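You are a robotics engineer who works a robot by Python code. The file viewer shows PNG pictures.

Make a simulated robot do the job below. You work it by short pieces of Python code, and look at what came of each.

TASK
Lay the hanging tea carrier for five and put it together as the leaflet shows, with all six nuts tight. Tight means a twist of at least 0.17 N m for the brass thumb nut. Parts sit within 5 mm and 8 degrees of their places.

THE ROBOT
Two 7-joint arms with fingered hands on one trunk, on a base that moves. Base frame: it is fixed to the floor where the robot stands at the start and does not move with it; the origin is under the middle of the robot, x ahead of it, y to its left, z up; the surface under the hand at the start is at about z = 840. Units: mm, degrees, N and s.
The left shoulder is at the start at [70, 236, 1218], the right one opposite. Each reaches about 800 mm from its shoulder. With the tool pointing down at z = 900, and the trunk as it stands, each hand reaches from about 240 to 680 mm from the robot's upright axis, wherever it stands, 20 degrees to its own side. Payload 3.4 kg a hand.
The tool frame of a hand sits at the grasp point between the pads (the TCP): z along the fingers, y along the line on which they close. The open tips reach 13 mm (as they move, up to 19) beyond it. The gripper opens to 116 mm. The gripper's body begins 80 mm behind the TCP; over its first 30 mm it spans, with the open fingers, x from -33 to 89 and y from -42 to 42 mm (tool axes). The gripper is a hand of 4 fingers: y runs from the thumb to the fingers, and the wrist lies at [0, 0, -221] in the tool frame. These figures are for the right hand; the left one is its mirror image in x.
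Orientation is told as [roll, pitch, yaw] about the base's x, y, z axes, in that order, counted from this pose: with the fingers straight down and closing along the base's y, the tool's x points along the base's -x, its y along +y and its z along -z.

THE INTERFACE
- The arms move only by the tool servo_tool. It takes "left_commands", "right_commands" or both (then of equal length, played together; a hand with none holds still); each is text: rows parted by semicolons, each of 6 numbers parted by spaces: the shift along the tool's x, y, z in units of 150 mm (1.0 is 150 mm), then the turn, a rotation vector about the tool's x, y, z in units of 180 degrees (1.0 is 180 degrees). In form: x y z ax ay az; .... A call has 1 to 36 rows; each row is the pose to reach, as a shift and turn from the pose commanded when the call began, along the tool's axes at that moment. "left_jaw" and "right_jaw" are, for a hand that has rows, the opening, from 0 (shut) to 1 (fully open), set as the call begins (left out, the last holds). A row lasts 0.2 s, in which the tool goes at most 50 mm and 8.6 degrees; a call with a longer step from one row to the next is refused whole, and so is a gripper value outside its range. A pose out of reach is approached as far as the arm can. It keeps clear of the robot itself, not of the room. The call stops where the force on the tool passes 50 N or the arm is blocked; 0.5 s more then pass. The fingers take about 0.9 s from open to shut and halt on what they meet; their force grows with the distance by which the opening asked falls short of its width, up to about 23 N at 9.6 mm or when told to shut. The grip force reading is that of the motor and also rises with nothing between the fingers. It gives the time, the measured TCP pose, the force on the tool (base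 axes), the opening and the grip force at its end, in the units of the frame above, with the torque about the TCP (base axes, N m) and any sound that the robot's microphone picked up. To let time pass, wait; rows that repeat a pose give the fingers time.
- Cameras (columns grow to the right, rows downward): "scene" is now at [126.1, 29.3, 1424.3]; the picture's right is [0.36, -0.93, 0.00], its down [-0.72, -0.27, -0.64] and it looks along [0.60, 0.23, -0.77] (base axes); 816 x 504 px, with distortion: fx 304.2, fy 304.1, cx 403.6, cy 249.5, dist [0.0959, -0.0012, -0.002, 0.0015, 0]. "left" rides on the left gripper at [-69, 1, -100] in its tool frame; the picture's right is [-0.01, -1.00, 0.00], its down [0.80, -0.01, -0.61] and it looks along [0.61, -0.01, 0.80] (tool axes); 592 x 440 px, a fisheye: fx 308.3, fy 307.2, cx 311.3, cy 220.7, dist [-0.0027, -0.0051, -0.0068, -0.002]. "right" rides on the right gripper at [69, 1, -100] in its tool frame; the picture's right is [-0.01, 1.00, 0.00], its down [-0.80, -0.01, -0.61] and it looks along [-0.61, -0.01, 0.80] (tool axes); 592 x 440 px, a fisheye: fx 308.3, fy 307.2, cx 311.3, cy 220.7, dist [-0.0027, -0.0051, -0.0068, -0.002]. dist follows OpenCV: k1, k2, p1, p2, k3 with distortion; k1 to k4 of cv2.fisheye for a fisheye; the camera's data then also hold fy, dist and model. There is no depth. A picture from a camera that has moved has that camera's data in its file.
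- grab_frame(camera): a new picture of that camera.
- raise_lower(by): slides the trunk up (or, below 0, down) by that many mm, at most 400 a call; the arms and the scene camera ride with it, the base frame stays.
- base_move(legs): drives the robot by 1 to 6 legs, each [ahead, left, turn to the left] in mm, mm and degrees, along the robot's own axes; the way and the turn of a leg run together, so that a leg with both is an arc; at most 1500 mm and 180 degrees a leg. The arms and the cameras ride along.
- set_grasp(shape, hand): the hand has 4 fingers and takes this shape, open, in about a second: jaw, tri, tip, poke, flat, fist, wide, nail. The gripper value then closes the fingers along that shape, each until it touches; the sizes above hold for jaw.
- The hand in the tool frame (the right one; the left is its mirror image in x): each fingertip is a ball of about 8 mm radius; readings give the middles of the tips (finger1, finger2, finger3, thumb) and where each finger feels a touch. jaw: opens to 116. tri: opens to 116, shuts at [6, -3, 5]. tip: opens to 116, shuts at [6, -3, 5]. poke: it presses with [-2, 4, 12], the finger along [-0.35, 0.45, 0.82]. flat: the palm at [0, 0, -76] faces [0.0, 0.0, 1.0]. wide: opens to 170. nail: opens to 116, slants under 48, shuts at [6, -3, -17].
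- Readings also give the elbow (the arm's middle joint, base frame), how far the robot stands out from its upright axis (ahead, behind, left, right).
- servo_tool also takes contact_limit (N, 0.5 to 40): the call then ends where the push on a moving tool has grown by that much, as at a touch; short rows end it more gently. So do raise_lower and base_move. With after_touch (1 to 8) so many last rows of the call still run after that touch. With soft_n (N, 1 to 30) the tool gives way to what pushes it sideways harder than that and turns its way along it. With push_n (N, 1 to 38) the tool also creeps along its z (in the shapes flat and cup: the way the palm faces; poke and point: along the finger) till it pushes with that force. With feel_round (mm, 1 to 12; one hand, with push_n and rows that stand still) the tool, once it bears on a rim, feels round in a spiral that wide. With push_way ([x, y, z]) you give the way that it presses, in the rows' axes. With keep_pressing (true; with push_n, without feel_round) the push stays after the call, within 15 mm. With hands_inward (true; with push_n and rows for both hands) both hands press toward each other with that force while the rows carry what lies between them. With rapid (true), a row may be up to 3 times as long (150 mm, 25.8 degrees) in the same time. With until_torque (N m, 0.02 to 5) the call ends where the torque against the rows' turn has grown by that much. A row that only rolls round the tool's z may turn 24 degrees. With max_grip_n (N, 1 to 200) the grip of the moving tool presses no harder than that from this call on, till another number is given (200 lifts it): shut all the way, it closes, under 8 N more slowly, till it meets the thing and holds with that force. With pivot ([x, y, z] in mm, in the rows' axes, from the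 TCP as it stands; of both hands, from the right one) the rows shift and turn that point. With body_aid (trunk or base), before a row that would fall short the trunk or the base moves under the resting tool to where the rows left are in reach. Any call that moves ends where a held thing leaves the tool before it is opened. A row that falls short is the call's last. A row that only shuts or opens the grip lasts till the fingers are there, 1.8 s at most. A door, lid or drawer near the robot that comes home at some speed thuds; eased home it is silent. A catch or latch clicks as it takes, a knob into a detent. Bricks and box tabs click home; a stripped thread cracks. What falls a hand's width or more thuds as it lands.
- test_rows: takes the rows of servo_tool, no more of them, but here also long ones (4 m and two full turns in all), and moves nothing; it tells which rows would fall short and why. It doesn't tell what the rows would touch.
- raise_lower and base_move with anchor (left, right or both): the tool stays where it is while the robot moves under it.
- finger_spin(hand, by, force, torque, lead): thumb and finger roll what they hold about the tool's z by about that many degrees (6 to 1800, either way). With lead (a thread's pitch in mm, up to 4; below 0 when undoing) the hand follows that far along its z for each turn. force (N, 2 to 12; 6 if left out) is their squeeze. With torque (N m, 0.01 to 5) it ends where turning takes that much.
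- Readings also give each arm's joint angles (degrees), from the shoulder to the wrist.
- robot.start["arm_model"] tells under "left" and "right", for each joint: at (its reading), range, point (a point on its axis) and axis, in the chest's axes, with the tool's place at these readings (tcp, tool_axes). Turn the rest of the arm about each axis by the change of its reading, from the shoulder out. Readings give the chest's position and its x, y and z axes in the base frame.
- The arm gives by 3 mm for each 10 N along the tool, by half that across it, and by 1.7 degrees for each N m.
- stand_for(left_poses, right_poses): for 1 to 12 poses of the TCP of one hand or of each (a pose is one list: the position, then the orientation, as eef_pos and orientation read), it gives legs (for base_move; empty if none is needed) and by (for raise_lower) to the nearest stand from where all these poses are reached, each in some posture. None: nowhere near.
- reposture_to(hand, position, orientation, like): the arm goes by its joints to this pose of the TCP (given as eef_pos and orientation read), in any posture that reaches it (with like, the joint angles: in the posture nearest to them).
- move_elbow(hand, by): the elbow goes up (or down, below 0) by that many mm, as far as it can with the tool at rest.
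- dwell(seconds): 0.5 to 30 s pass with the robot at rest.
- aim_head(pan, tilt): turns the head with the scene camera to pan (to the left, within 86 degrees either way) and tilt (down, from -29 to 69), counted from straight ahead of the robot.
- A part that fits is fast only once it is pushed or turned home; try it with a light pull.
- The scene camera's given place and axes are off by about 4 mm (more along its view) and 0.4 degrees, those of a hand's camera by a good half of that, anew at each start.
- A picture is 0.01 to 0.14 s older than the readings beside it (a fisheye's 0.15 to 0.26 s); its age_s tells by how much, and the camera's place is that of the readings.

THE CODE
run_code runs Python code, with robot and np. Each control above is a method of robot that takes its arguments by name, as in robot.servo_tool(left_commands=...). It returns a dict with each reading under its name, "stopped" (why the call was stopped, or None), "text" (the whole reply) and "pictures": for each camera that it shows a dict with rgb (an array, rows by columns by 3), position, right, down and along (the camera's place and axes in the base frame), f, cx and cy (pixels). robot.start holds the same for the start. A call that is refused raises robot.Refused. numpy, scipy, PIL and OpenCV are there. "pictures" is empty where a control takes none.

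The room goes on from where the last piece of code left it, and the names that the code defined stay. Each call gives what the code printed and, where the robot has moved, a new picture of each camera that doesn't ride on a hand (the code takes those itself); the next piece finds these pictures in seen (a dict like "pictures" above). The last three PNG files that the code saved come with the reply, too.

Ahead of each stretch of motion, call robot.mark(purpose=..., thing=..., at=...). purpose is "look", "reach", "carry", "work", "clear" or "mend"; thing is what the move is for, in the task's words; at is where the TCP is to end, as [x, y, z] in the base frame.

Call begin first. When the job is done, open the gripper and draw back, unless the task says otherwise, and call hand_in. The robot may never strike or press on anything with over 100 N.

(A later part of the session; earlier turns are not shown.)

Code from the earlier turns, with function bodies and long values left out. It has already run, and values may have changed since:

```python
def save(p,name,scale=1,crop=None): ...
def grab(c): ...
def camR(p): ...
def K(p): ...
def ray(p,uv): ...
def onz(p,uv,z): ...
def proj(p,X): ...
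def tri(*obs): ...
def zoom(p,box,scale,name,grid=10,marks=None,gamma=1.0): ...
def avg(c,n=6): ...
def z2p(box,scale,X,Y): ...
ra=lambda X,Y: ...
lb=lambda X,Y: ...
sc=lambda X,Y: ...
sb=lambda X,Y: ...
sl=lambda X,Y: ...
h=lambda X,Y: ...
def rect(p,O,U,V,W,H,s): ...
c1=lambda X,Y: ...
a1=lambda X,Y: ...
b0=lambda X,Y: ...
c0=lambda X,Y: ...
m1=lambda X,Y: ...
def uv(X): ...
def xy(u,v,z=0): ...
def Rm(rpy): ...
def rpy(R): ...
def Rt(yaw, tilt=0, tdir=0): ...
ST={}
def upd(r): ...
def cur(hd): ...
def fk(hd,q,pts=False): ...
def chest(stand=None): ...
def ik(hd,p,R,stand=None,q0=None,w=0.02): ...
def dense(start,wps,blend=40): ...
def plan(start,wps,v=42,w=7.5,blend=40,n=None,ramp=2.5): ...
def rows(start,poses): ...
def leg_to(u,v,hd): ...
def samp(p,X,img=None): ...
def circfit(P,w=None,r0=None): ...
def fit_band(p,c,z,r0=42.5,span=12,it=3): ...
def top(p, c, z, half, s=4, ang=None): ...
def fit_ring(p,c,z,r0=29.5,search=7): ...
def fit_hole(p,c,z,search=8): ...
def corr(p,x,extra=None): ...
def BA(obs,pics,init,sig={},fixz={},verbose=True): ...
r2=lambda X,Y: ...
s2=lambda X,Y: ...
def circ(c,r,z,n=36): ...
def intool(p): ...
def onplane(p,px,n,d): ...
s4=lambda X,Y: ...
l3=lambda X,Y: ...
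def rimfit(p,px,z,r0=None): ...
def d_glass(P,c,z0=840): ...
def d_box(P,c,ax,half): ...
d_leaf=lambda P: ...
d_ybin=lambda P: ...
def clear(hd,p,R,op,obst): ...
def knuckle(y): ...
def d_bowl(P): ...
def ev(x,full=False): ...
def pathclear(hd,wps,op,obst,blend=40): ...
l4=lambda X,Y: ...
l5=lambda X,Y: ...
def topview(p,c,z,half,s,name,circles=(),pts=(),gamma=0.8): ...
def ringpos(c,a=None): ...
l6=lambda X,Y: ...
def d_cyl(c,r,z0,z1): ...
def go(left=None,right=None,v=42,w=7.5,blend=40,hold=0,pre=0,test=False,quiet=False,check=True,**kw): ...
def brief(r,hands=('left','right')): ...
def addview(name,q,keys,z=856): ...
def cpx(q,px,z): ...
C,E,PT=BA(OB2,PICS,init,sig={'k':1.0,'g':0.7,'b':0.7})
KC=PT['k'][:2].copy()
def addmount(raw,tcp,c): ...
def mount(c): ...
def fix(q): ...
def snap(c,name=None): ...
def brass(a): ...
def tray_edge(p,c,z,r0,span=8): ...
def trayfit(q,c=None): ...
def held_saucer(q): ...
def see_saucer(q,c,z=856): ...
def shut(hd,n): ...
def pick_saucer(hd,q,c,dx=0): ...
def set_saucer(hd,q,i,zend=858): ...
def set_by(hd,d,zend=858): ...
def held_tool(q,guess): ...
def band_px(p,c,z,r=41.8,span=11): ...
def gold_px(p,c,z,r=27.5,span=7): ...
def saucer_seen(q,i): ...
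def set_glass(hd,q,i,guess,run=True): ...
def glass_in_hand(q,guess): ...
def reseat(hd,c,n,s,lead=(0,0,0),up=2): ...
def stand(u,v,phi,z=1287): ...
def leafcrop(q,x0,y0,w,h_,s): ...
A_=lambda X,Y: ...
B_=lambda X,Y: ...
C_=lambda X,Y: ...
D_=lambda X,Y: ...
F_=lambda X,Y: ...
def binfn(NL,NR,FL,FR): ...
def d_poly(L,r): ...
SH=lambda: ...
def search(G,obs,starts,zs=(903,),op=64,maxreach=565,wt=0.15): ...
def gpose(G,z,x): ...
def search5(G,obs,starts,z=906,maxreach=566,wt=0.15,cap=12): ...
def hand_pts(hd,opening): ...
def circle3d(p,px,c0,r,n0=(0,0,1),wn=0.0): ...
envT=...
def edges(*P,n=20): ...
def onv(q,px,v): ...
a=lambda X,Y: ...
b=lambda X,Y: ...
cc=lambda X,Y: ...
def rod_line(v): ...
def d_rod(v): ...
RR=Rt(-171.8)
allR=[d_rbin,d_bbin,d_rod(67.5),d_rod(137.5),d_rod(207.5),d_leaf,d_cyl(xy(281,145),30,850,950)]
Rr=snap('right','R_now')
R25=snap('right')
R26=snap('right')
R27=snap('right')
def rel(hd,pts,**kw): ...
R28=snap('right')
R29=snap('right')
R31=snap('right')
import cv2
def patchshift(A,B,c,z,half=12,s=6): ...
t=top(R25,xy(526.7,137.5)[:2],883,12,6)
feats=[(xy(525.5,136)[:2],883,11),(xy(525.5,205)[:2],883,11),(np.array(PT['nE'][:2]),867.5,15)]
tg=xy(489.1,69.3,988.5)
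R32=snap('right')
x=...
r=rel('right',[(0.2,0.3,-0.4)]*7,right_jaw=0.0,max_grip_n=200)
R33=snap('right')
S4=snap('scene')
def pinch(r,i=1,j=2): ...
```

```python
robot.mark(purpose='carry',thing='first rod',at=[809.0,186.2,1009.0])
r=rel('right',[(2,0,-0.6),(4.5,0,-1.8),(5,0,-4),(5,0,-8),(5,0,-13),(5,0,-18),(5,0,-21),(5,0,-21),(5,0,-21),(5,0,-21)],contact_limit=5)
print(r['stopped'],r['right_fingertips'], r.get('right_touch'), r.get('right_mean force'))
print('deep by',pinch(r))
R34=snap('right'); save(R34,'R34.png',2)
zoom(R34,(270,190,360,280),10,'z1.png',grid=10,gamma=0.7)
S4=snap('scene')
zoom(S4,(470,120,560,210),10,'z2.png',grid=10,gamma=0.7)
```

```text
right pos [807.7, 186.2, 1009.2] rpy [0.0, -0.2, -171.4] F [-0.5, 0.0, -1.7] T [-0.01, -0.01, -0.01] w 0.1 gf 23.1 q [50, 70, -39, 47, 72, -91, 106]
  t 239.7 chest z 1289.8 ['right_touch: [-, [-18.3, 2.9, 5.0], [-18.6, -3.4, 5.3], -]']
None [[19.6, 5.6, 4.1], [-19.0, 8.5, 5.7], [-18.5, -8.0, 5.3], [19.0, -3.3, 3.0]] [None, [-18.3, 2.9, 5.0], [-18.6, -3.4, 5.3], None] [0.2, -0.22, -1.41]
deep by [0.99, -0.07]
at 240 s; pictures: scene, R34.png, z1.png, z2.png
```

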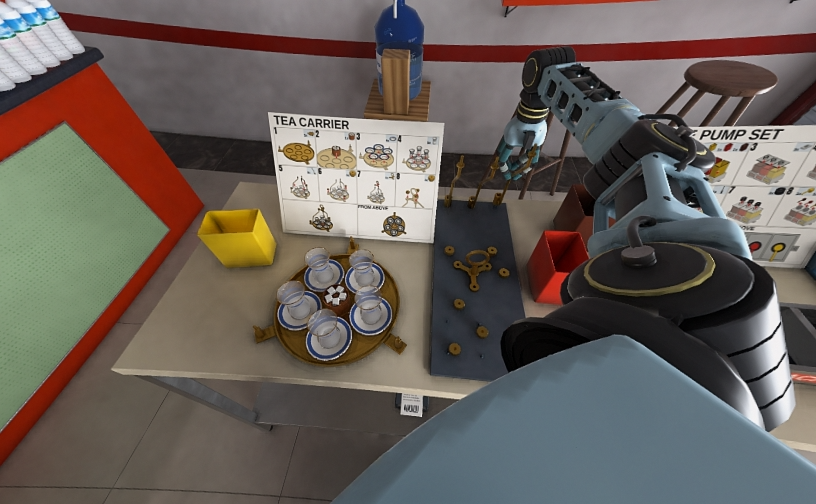

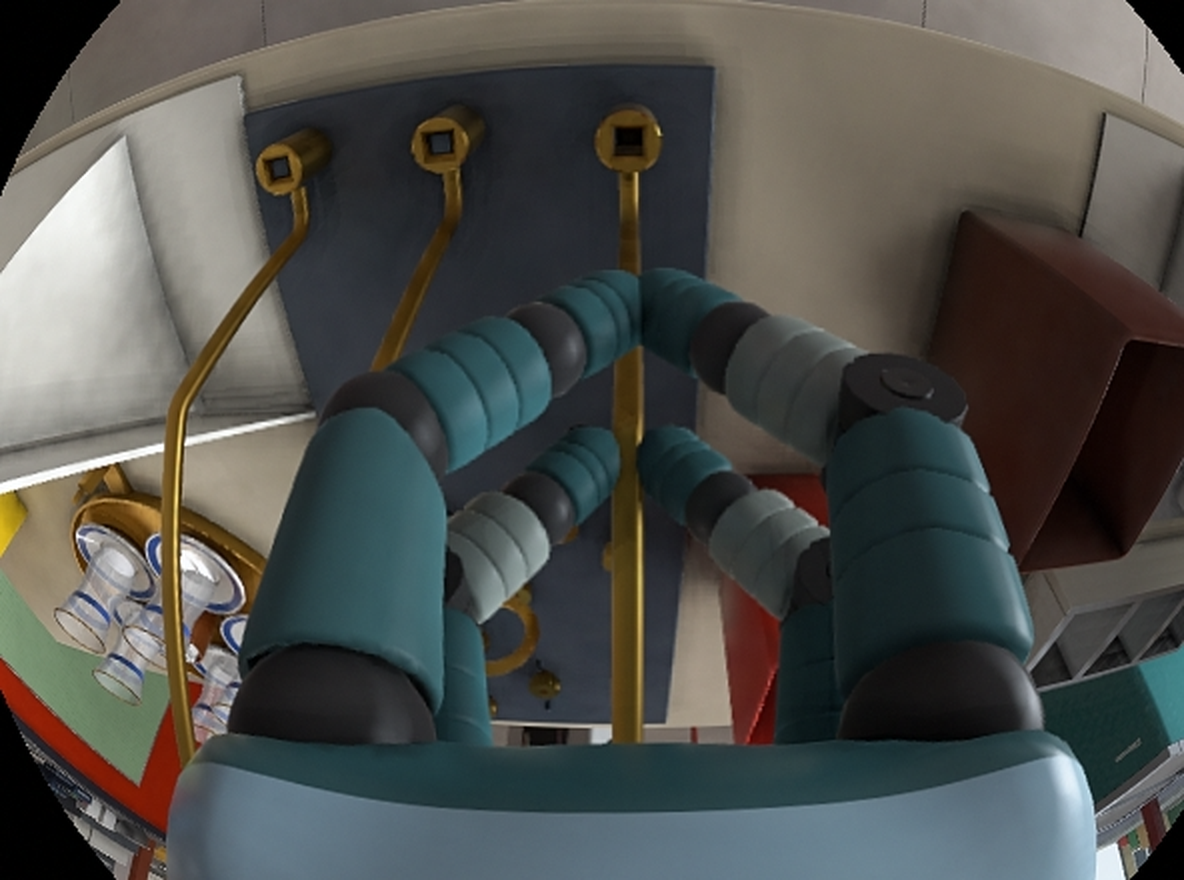

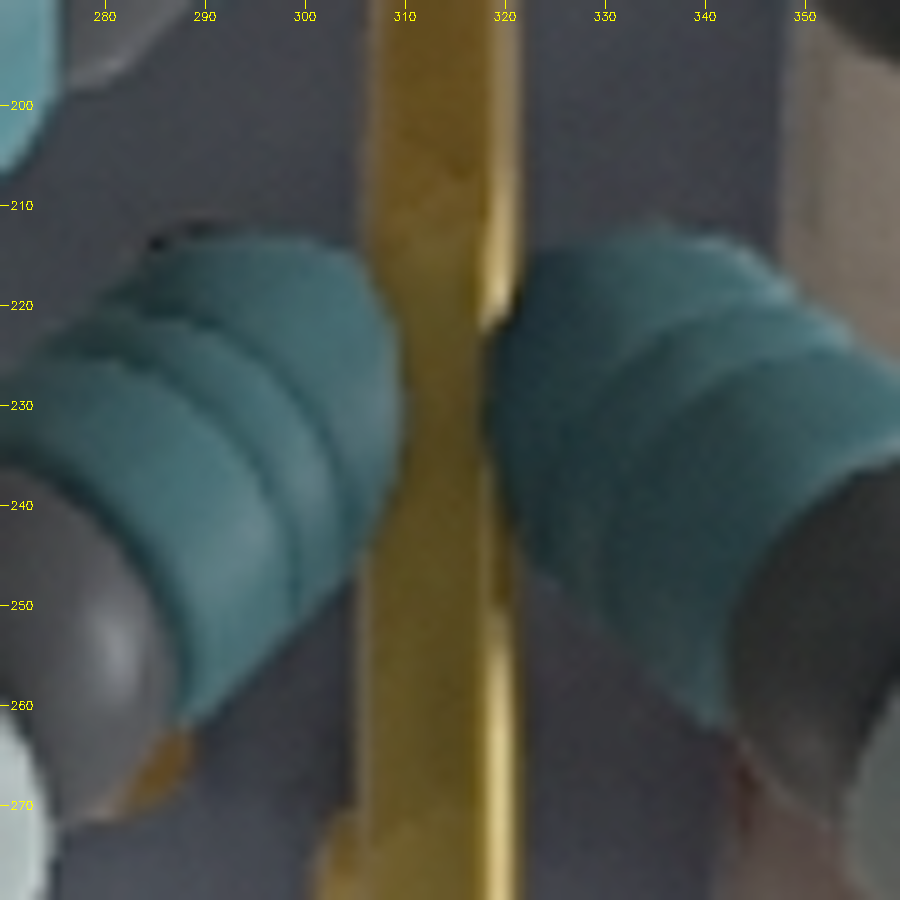

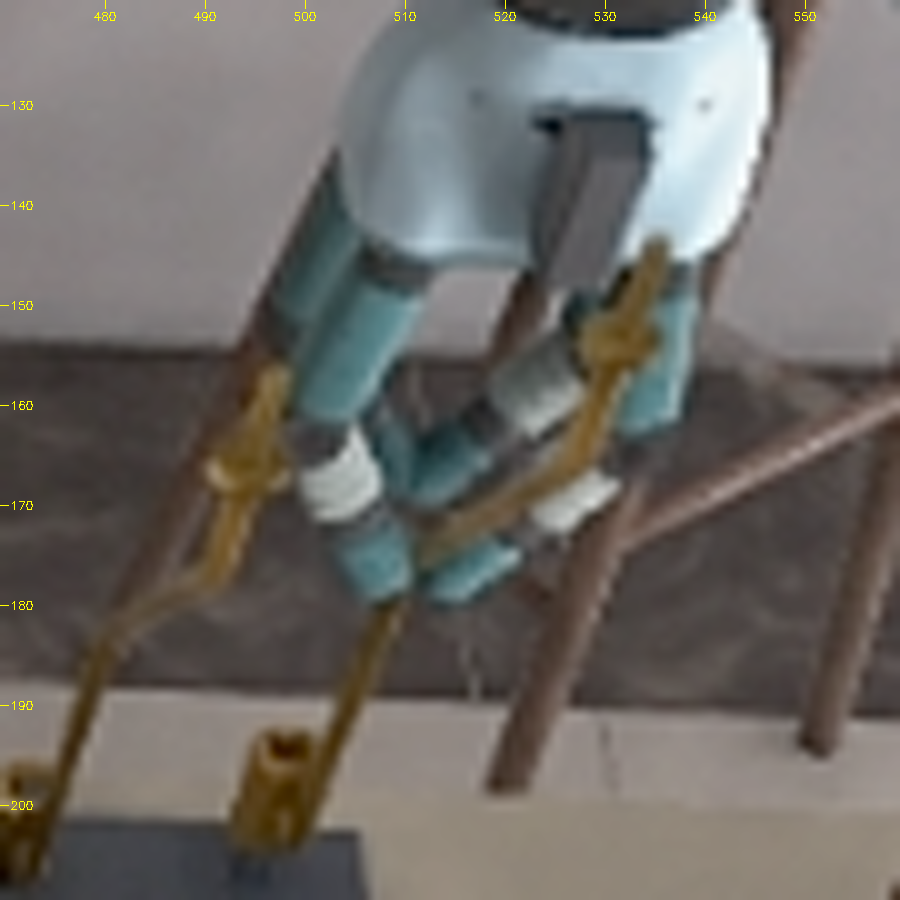

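```python
robot.mark(purpose='carry',thing='first rod',at=[807.7,186.2,1034.0])
r=rel('right',[(0,0,-3),(0,0,-8),(0,0,-13),(0,0,-18),(0,0,-23),(0,0,-25),(0,0,-25),(0,0,-25)],contact_limit=5)
print(r['stopped'],r['right_fingertips'], r.get('right_touch'), r.get('right_mean force'))
print('deep by',pinch(r))
R35=snap('right'); save(R35,'R35.png',2)
zoom(R35,(285,40,345,100),15,'z1.png',grid=10,gamma=0.7)
S4=snap('scene')
zoom(S4,(470,120,560,210),10,'z2.png',grid=10,gamma=0.7)
```

```text
right pos [809.1, 185.8, 1034.4] rpy [0.0, -0.2, -171.4] F [0.9, -0.2, -1.0] T [0.0, -0.01, 0.01] w 0.1 gf 23.7 q [53, 71, -38, 48, 71, -94, 106]
  t 241.5 chest z 1289.8 ['right_touch: [-, [-18.3, 2.8, 5.6], [-17.4, -4.4, 5.2], -]']
None [[19.6, 5.6, 4.1], [-19.0, 8.5, 5.7], [-18.5, -8.0, 5.3], [19.0, -3.3, 3.0]] [None, [-18.3, 2.8, 5.6], [-17.4, -4.4, 5.2], None] [0.19, 0.09, -1.18]
deep by [0.56, 0.84]
at 242 s; pictures: scene, R35.png, z1.png, z2.png
```

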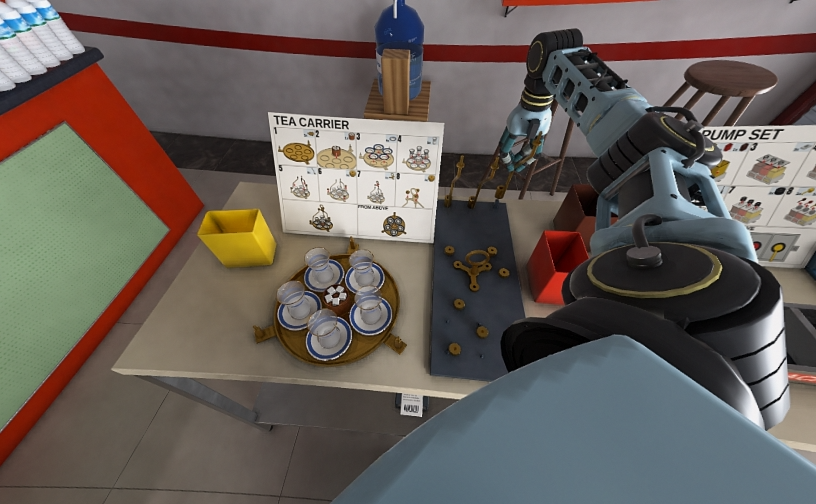

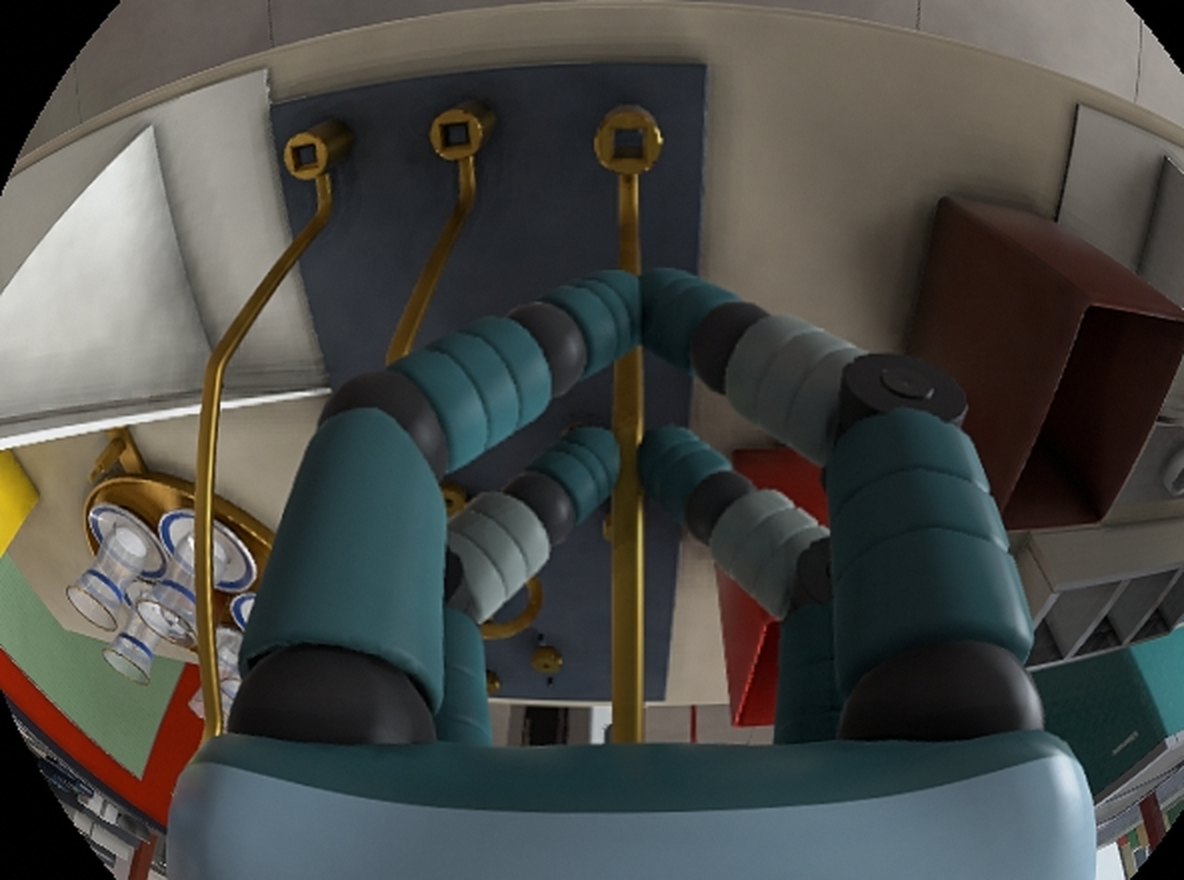

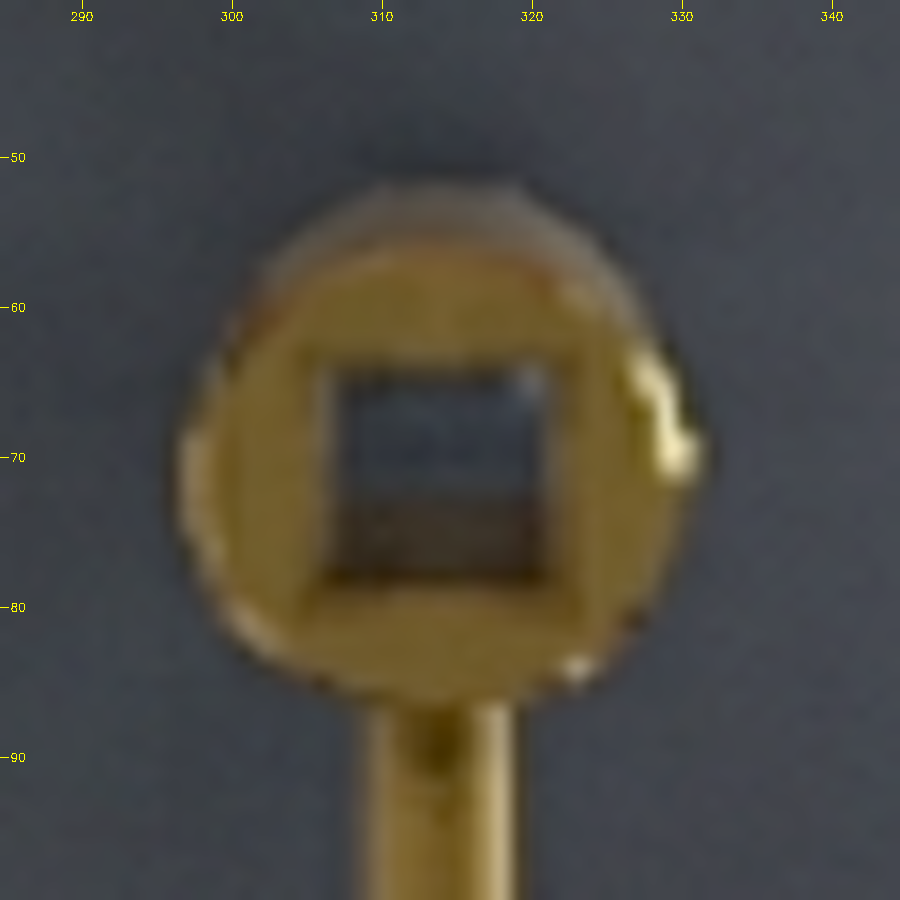

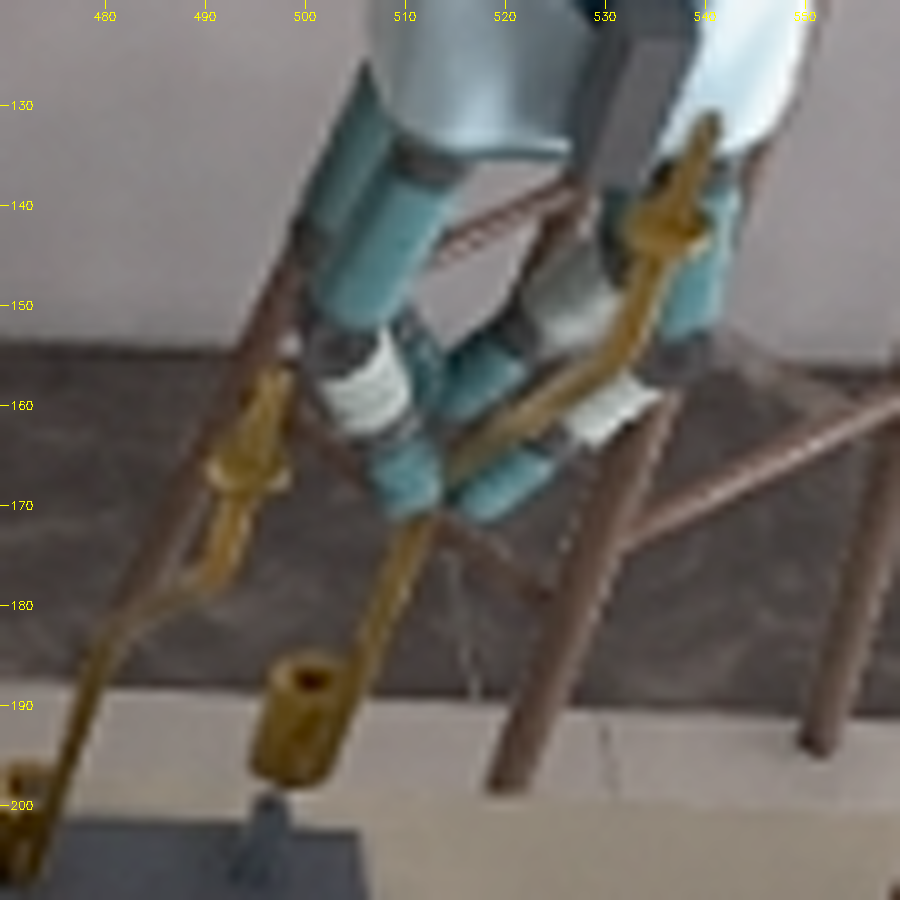

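```python
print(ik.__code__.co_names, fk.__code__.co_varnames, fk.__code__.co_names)
p,R=cur('right')
out=ik('right',p,R); print(type(out), out)
try: print(fk('right',np.array(ST['right_joint angles'])))
except Exception as e: print('fk',e)
print(ST['right_elbow'], SH())
def in_tool(q,px,zt):
    p,R=q['tcp']; d=ray(q,px); 
    if isinstance(d,tuple): o,d=d
    else: o=np.array(q['position'])
    ot=R.T@(o-p); dt=R.T@d
    return ot+dt*(zt-ot[2])/dt[2]
print(in_tool(R35,(313.8,71.2),107.3), in_tool(R32,(315,63.5),104.8))
print(allR, envT)
```

```text
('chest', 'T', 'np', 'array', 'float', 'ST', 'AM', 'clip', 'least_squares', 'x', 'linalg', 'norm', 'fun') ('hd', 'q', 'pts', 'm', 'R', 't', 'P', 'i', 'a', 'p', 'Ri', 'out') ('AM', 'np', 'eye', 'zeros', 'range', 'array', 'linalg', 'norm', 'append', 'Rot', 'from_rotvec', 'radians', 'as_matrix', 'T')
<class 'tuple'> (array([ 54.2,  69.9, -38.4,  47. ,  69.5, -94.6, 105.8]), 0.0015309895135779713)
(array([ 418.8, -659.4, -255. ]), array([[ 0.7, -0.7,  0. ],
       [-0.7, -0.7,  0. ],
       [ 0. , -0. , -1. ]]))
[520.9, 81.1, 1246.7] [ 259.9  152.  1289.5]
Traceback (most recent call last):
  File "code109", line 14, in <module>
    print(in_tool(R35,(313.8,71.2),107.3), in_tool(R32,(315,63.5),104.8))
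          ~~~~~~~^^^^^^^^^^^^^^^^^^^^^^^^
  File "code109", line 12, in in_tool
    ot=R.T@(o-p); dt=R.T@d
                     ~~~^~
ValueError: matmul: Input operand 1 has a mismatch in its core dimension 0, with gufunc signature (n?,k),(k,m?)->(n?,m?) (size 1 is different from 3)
at 242 s; pictures: none, as the robot has not moved
```

```python
def in_tool(q,px,zt):
    p,R=q['tcp']; d=np.asarray(ray(q,px)).reshape(3); o=np.array(q['position'])
    ot=R.T@(o-p); dt=R.T@d
    return ot+dt*(zt-ot[2])/dt[2]
print(in_tool(R35,(313.8,71.2),107.3), in_tool(R32,(315,63.5),104.8))
o=fk('right',np.array(ST['right_joint angles']),True); print(o)
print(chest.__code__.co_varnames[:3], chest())
print(len(allR), len(envT))
```

```text
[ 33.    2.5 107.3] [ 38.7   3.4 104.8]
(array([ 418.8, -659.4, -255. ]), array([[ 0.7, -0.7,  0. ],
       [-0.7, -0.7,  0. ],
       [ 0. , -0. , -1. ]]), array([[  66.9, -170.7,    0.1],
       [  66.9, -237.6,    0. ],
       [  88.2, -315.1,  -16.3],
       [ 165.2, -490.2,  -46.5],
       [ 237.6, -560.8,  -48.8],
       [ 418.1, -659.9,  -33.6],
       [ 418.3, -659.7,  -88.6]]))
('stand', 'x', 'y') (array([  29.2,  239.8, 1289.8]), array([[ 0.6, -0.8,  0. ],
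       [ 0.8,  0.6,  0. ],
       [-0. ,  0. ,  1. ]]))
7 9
at 242 s; pictures: none, as the robot has not moved
```

```python
SK=np.array([33.0,2.5,139.3])   # socket bottom centre in tool frame (first rod)
RODP=np.array([[0,0],[0,32],[0,21],[29,21],[45,130],[130.5,220],[130,249],[130,272]],float)
def rod_in_tool(SK,n=8):
    P=np.array([[SK[0]-a,SK[1]*max(0,(136-b)/136.),SK[2]-b] for a,b in RODP])
    return np.vstack([np.linspace(P[i],P[i+1],n) for i in range(len(P)-1)])
def arm_pts(hd,q):
    c,Rc=chest(); P=fk(hd,np.array(q),True)[2]; return c+P@Rc.T
def segd(X,a,b):
    t=np.clip((X-a)@(b-a)/((b-a)@(b-a)),0,1); return np.linalg.norm(X-(a+np.outer(t,b-a)),axis=1)
def outv(a): return np.array([np.cos(np.radians(a)),np.sin(np.radians(a)),0])
PA={'far':8.7,'left':128.7,'right':248.7}
PO={k:np.array([KC[0],KC[1],0])+172*outv(a) for k,a in PA.items()}
RL=Rt(PA['left']-180)
def tcp_for(sock,R,SK): return np.array(sock)-R@SK
zc=1100
hovL=tcp_for(PO['left']+np.array([0,0,zc-139.3])-22*outv(PA['left']+90)*(-1),RL,SK)
p,R=cur('right')
print(np.round(uv(hovL),1), np.round(uv(PO['left']),1))
wps=[(np.array([p[0],p[1],zc]),R,30),(xy(318,75,zc),R,70),(hovL,RL)]
pl=plan((p,R),wps,v=30,w=7); print(len(pl))
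q=np.array(ST['right_joint angles']); rt=rod_in_tool(SK)
obs=[o for i,o in enumerate(allR)]
for (pp,RRr) in pl[::2]+[pl[-1]]:
    q,e=ik('right',pp,RRr,None,q)
    A=arm_pts('right',q); X=pp+rt@RRr.T
    print(np.round(uv(pp)),round(rpy(RRr)[2]),np.round(q),round(e,2),'forearm',round(segd(X,A[3],A[5]).min()),'rod',[round(float(np.min(o(X)))) for o in obs],round(min(float(np.min(o(X))) for o in envT)),'hand',clear('right',pp,RRr,0,obs))
```

```text
[  77.3  568.9 1100. ] [ 81.7 609.8   0. ]
29
[ 495.   68. 1040.] -171 [ 55.  70. -38.  47.  69. -95. 106.] 0.0 forearm 85 rod [161, 156, 7, 63, 131, 182, 194] 395 hand [156.4 149.2  28.   58.1 107.2 132.8 188. ]
[ 491.   69. 1087.] -171 [  61.   71.  -38.   50.   67. -102.  106.] 0.0 forearm 74 rod [170, 156, 12, 69, 138, 182, 199] 403 hand [177.  179.1  58.6  70.8 112.  136.8 209.7]
[ 437.   71. 1100.] -171 [ 52.  89. -45.  74.  88. -96. 120.] 0.02 forearm 88 rod [124, 158, -3, 60, 128, 181, 150] 373 hand [151.5 188.4  11.4  30.8  89.1 155.2 181.7]
[ 378.   73. 1100.] -171 [ 52. 103. -54.  94.  98. -88. 128.] 0.01 forearm 104 rod [81, 160, 12, 57, 125, 182, 100] 344 hand [131.  190.4  -9.   18.4  82.9 183.7 153.4]
[ 323.   93. 1100.] -171 [ 54. 111. -57. 110. 101. -85. 137.] 0.0 forearm 114 rod [85, 182, 70, 78, 127, 176, 52] 308 hand [138.3 210.1  27.9  32.6  75.2 206.2 138.4]
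[ 295.  125. 1100.] -160 [ 54. 110. -56. 117. 100. -85. 133.] 0.0 forearm 111 rod [117, 225, 107, 92, 119, 156, 22] 269 hand [154.6 241.7  56.8  55.8  77.3 209.6 137. ]
[ 269.  176. 1100.] -147 [ 55. 102. -52. 122.  98. -89. 132.] 0.0 forearm 107 rod [169, 287, 155, 122, 113, 137, 20] 205 hand [188.9 289.9 103.7  72.2  82.4 208.9 137. ]
[ 243.  229. 1100.] -134 [ 56.  91. -50. 124.  94. -95. 131.] 0.0 forearm 99 rod [222, 347, 207, 165, 141, 147, 69] 141 hand [230.  337.6 161.4 113.8  91.7 219.  146.1]
[ 217.  282. 1100.] -121 [  60.   78.  -51.  124.   90. -101.  129.] 0.0 forearm 89 rod [275, 407, 259, 213, 179, 172, 126] 81 hand [274.8 389.4 215.2 169.  128.7 241.3 172.1]
[ 191.  335. 1100.] -108 [  64.   64.  -55.  122.   86. -106.  125.] 0.0 forearm 79 rod [325, 461, 300, 258, 222, 199, 184] 38 hand [323.7 444.6 270.7 218.6 177.5 262.2 210. ]
[ 165.  388. 1100.] -95 [  68.   51.  -59.  116.   83. -108.  119.] 0.0 forearm 69 rod [362, 499, 333, 292, 259, 226, 243] 33 hand [375.8 502.9 329.9 274.2 225.8 284.9 255.4]
[ 139.  442. 1100.] -82 [  71.   40.  -63.  109.   81. -109.  110.] 0.0 forearm 61 rod [404, 540, 371, 324, 286, 255, 303] 40 hand [430.2 563.8 391.9 334.  281.2 309.3 305.6]
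[ 114.  495. 1100.] -69 [  75.   28.  -66.   99.   79. -108.   99.] 0.0 forearm 57 rod [452, 587, 415, 363, 318, 285, 350] 26 hand [486.3 626.8 456.2 396.9 341.4 328.4 359.2]
[  88.  548. 1100.] -56 [  78.   17.  -69.   87.   77. -106.   87.] 0.0 forearm 63 rod [505, 640, 466, 410, 360, 313, 394] 53 hand [541.  685.8 512.9 456.3 403.6 348.9 415.3]
[  77.  569. 1100.] -51 [  79.   12.  -70.   81.   76. -105.   81.] 0.0 forearm 68 rod [529, 663, 488, 432, 379, 323, 414] 63 hand [562.2 708.4 535.8 478.6 425.  357.5 437. ]
[  77.  569. 1100.] -51 [  79.   12.  -70.   81.   76. -105.   81.] 0.0 forearm 68 rod [529, 663, 488, 432, 379, 323, 414] 63 hand [562.2 708.4 535.8 478.6 425.  357.5 437. ]
at 242 s; pictures: none, as the robot has not moved
```

```python
hovL=tcp_for(PO['left']+np.array([0,0,zc-139.3])-10*outv(PA['left']),RL,SK)
robot.mark(purpose='carry',thing='first rod',at=[float(x) for x in hovL])
r=robot.raise_lower(by=66); upd(r); brief(r,('right',)); print('deep by',pinch(r))
assert pinch(r) is not None
p,R=cur('right')
wps=[(xy(318,72,zc),R,70),(hovL,RL)]
r=go(right=wps,v=27,w=6.5,hold=2)
print(r['stopped'],'deep by',pinch(r), r['right_elbow'])
R36=snap('right'); save(R36,'R36.png',2)
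zoom(R36,(275,15,355,95),12,'z1.png',grid=10,gamma=0.7)
```

```text
right pos [807.8, 185.5, 1098.6] rpy [0.0, -0.2, -171.4] F [0.2, 0.2, -1.2] T [0.01, 0.0, 0.0] w 0.1 gf 23.4 q [55, 72, -42, 49, 73, -93, 107]
  t 243.0 chest z 1353.6 ['right_touch: [-, [-18.1, 2.8, 4.8], [-17.8, -3.9, 4.7], -]']
deep by [1.27, 0.92]
right pos [351.4, 628.6, 1102.2] rpy [0.0, -0.2, -51.6] F [-0.3, 1.2, -0.4] T [0.0, 0.01, -0.01] w 0.1 gf 23.2 q [72, 14, -70, 79, 69, -101, 75]
  t 250.2 chest z 1353.2 []
None deep by None [448.5, 338.0, 1276.6]
at 250 s; pictures: scene, R36.png, z1.png
```

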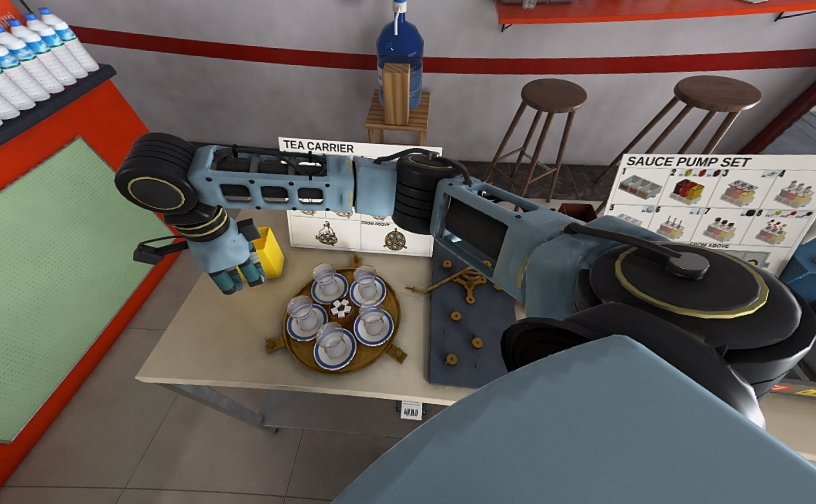

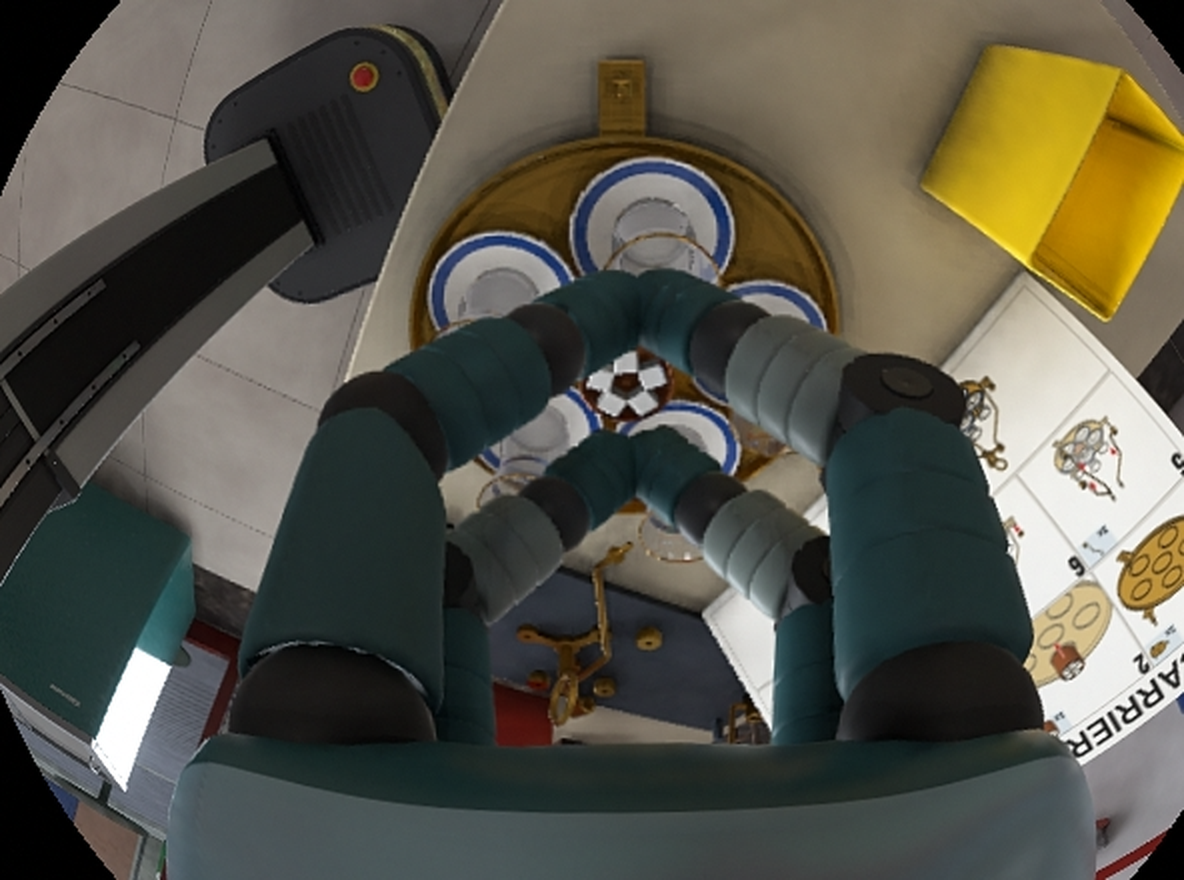

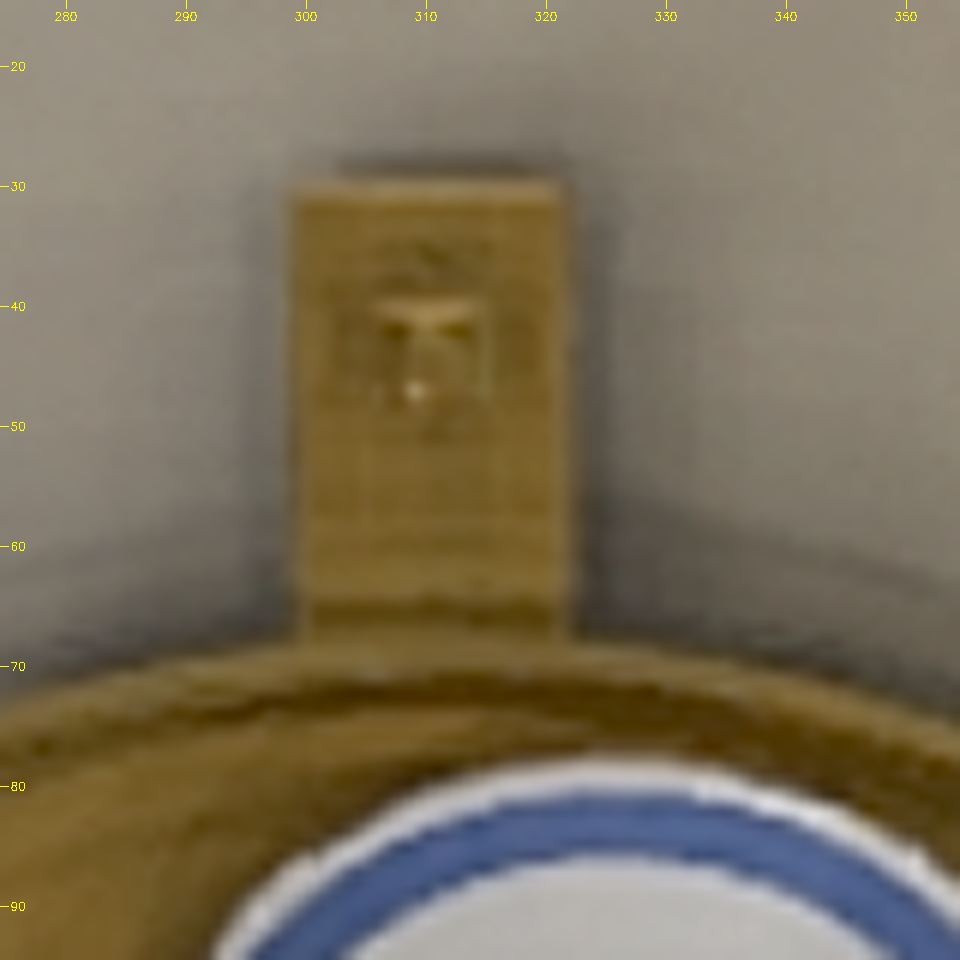

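```python
print(r['text'])
S5=snap('scene')
zoom(S5,(395,240,515,390),7,'z1.png',grid=10,gamma=0.7)
zoom(R36,(240,260,390,380),7,'z2.png',grid=10,gamma=0.7)
```

```text
time: 250.2
left_eef_pos: [-62.9, 702.5, 1135.7]
left_orientation: [-0.2, 0.2, 53.3]
left_ft_force: [0.4, 0.1, -0.2]
left_mean force: [-0.34, -0.29, -0.04]
left_wrist_torque: [0.01, 0.02, -0.02]
left_grip_width: 69.8
left_finger_force: 0.1
left_shape: jaw
left_fingertips: [[-18.6, 43.0, 5.3], [18.9, 42.5, 4.7], [18.6, -43.3, 4.5], [-19.4, -43.6, 4.7]]
left_joint angles: [47.4, 100.9, -48.9, 135.7, -85.4, 84.0, -52.8]
left_elbow: [-346.5, 592.8, 1388.0]
right_eef_pos: [351.4, 628.6, 1102.2]
right_orientation: [0.0, -0.2, -51.6]
right_ft_force: [-0.3, 1.2, -0.4]
right_mean force: [-0.03, 0.01, -0.07]
right_wrist_torque: [0.0, 0.01, -0.01]
right_grip_width: 0.1
right_finger_force: 23.2
right_shape: tip
right_fingertips: [[19.6, 5.6, 4.1], [-19.9, 5.8, 3.8], [-19.6, -4.0, 2.9], [19.0, -3.3, 3.0]]
right_joint angles: [71.6, 13.8, -70.2, 79.2, 69.0, -100.9, 75.4]
right_elbow: [448.5, 338.0, 1276.6]
right joints allow a turn about the tool's z of: [100.0, -250.0]
trunk travel left (down, up): [-860.0, 80.0]
robot x, y, heading: [27.1, 240.0, 53.4]
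stands out: [561.0, 263.0, 580.0, 346.0]
chest position: [27.7, 241.6, 1353.2]
chest axes: [[0.5958, 0.8031, -0.0023], [-0.8032, 0.5958, -0.0012], [0.0004, 0.0026, 1.0]]
head pan, tilt: [-40.0, 52.0]
at 250 s; pictures: z1.png, z2.png
```

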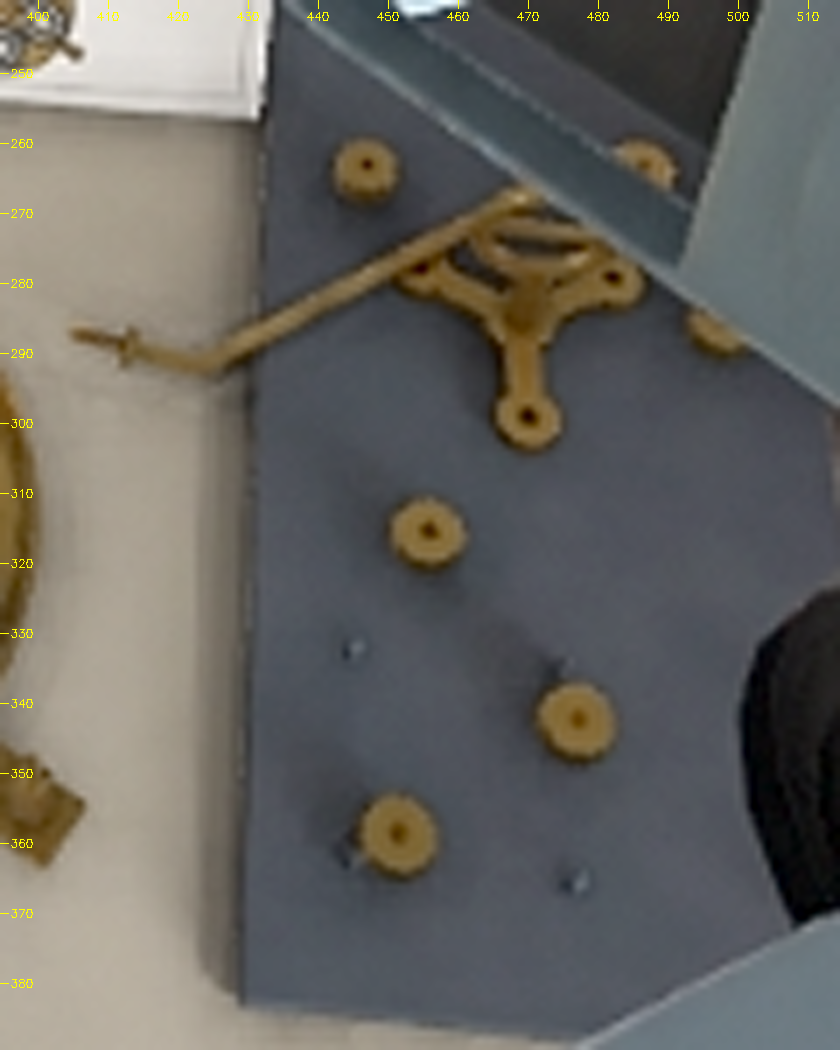

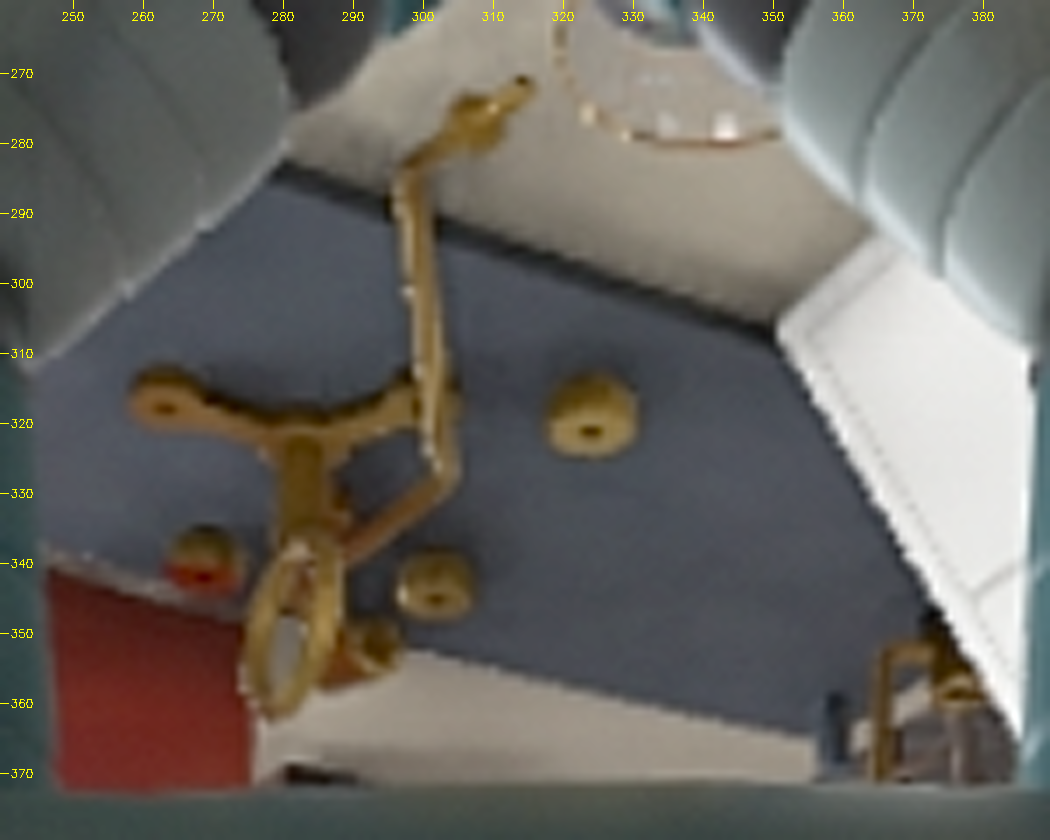

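```python
for nm,a,b in [('tip',(405,287),(315,271.5)),('collar',(413,289),(307.5,277)),('bend2',(425,292),(298,284)),('bend1',(469,267.5),(303.5,328)),('nutF',(447,263),(324,321)),('c1',(470,299),(263.5,318))]:
    X=tri((S5,a),(R36,b)); 
    print(nm, X if not isinstance(X,tuple) else (np.round(uv(X[0]),1),X[1:]), np.round(uv(X),1) if not isinstance(X,tuple) else '')
zoom(S5,(440,245,510,305),14,'z1.png',grid=10,gamma=0.7)
zoom(R36,(265,315,315,370),18,'z2.png',grid=10,gamma=0.7)
save(S5,'S5.png',2)
```

```text
tip (array([259.5, 313.4, 860.1]), (array([0.5, 0.5]),)) 
collar (array([257.6, 291.9, 856.4]), (array([0.5, 0.5]),)) 
bend2 (array([256.3, 259.5, 848.4]), (array([0.6, 0.6]),)) 
bend1 (array([335.7, 141.9, 855.7]), (array([4.7, 4.7]),)) 
nutF (array([343.6, 203.5, 866.7]), (array([0.3, 0.3]),)) 
c1 (array([240.3, 143.9, 860.1]), (array([0.8, 0.8]),))
at 250 s; pictures: z1.png, z2.png, S5.png
```

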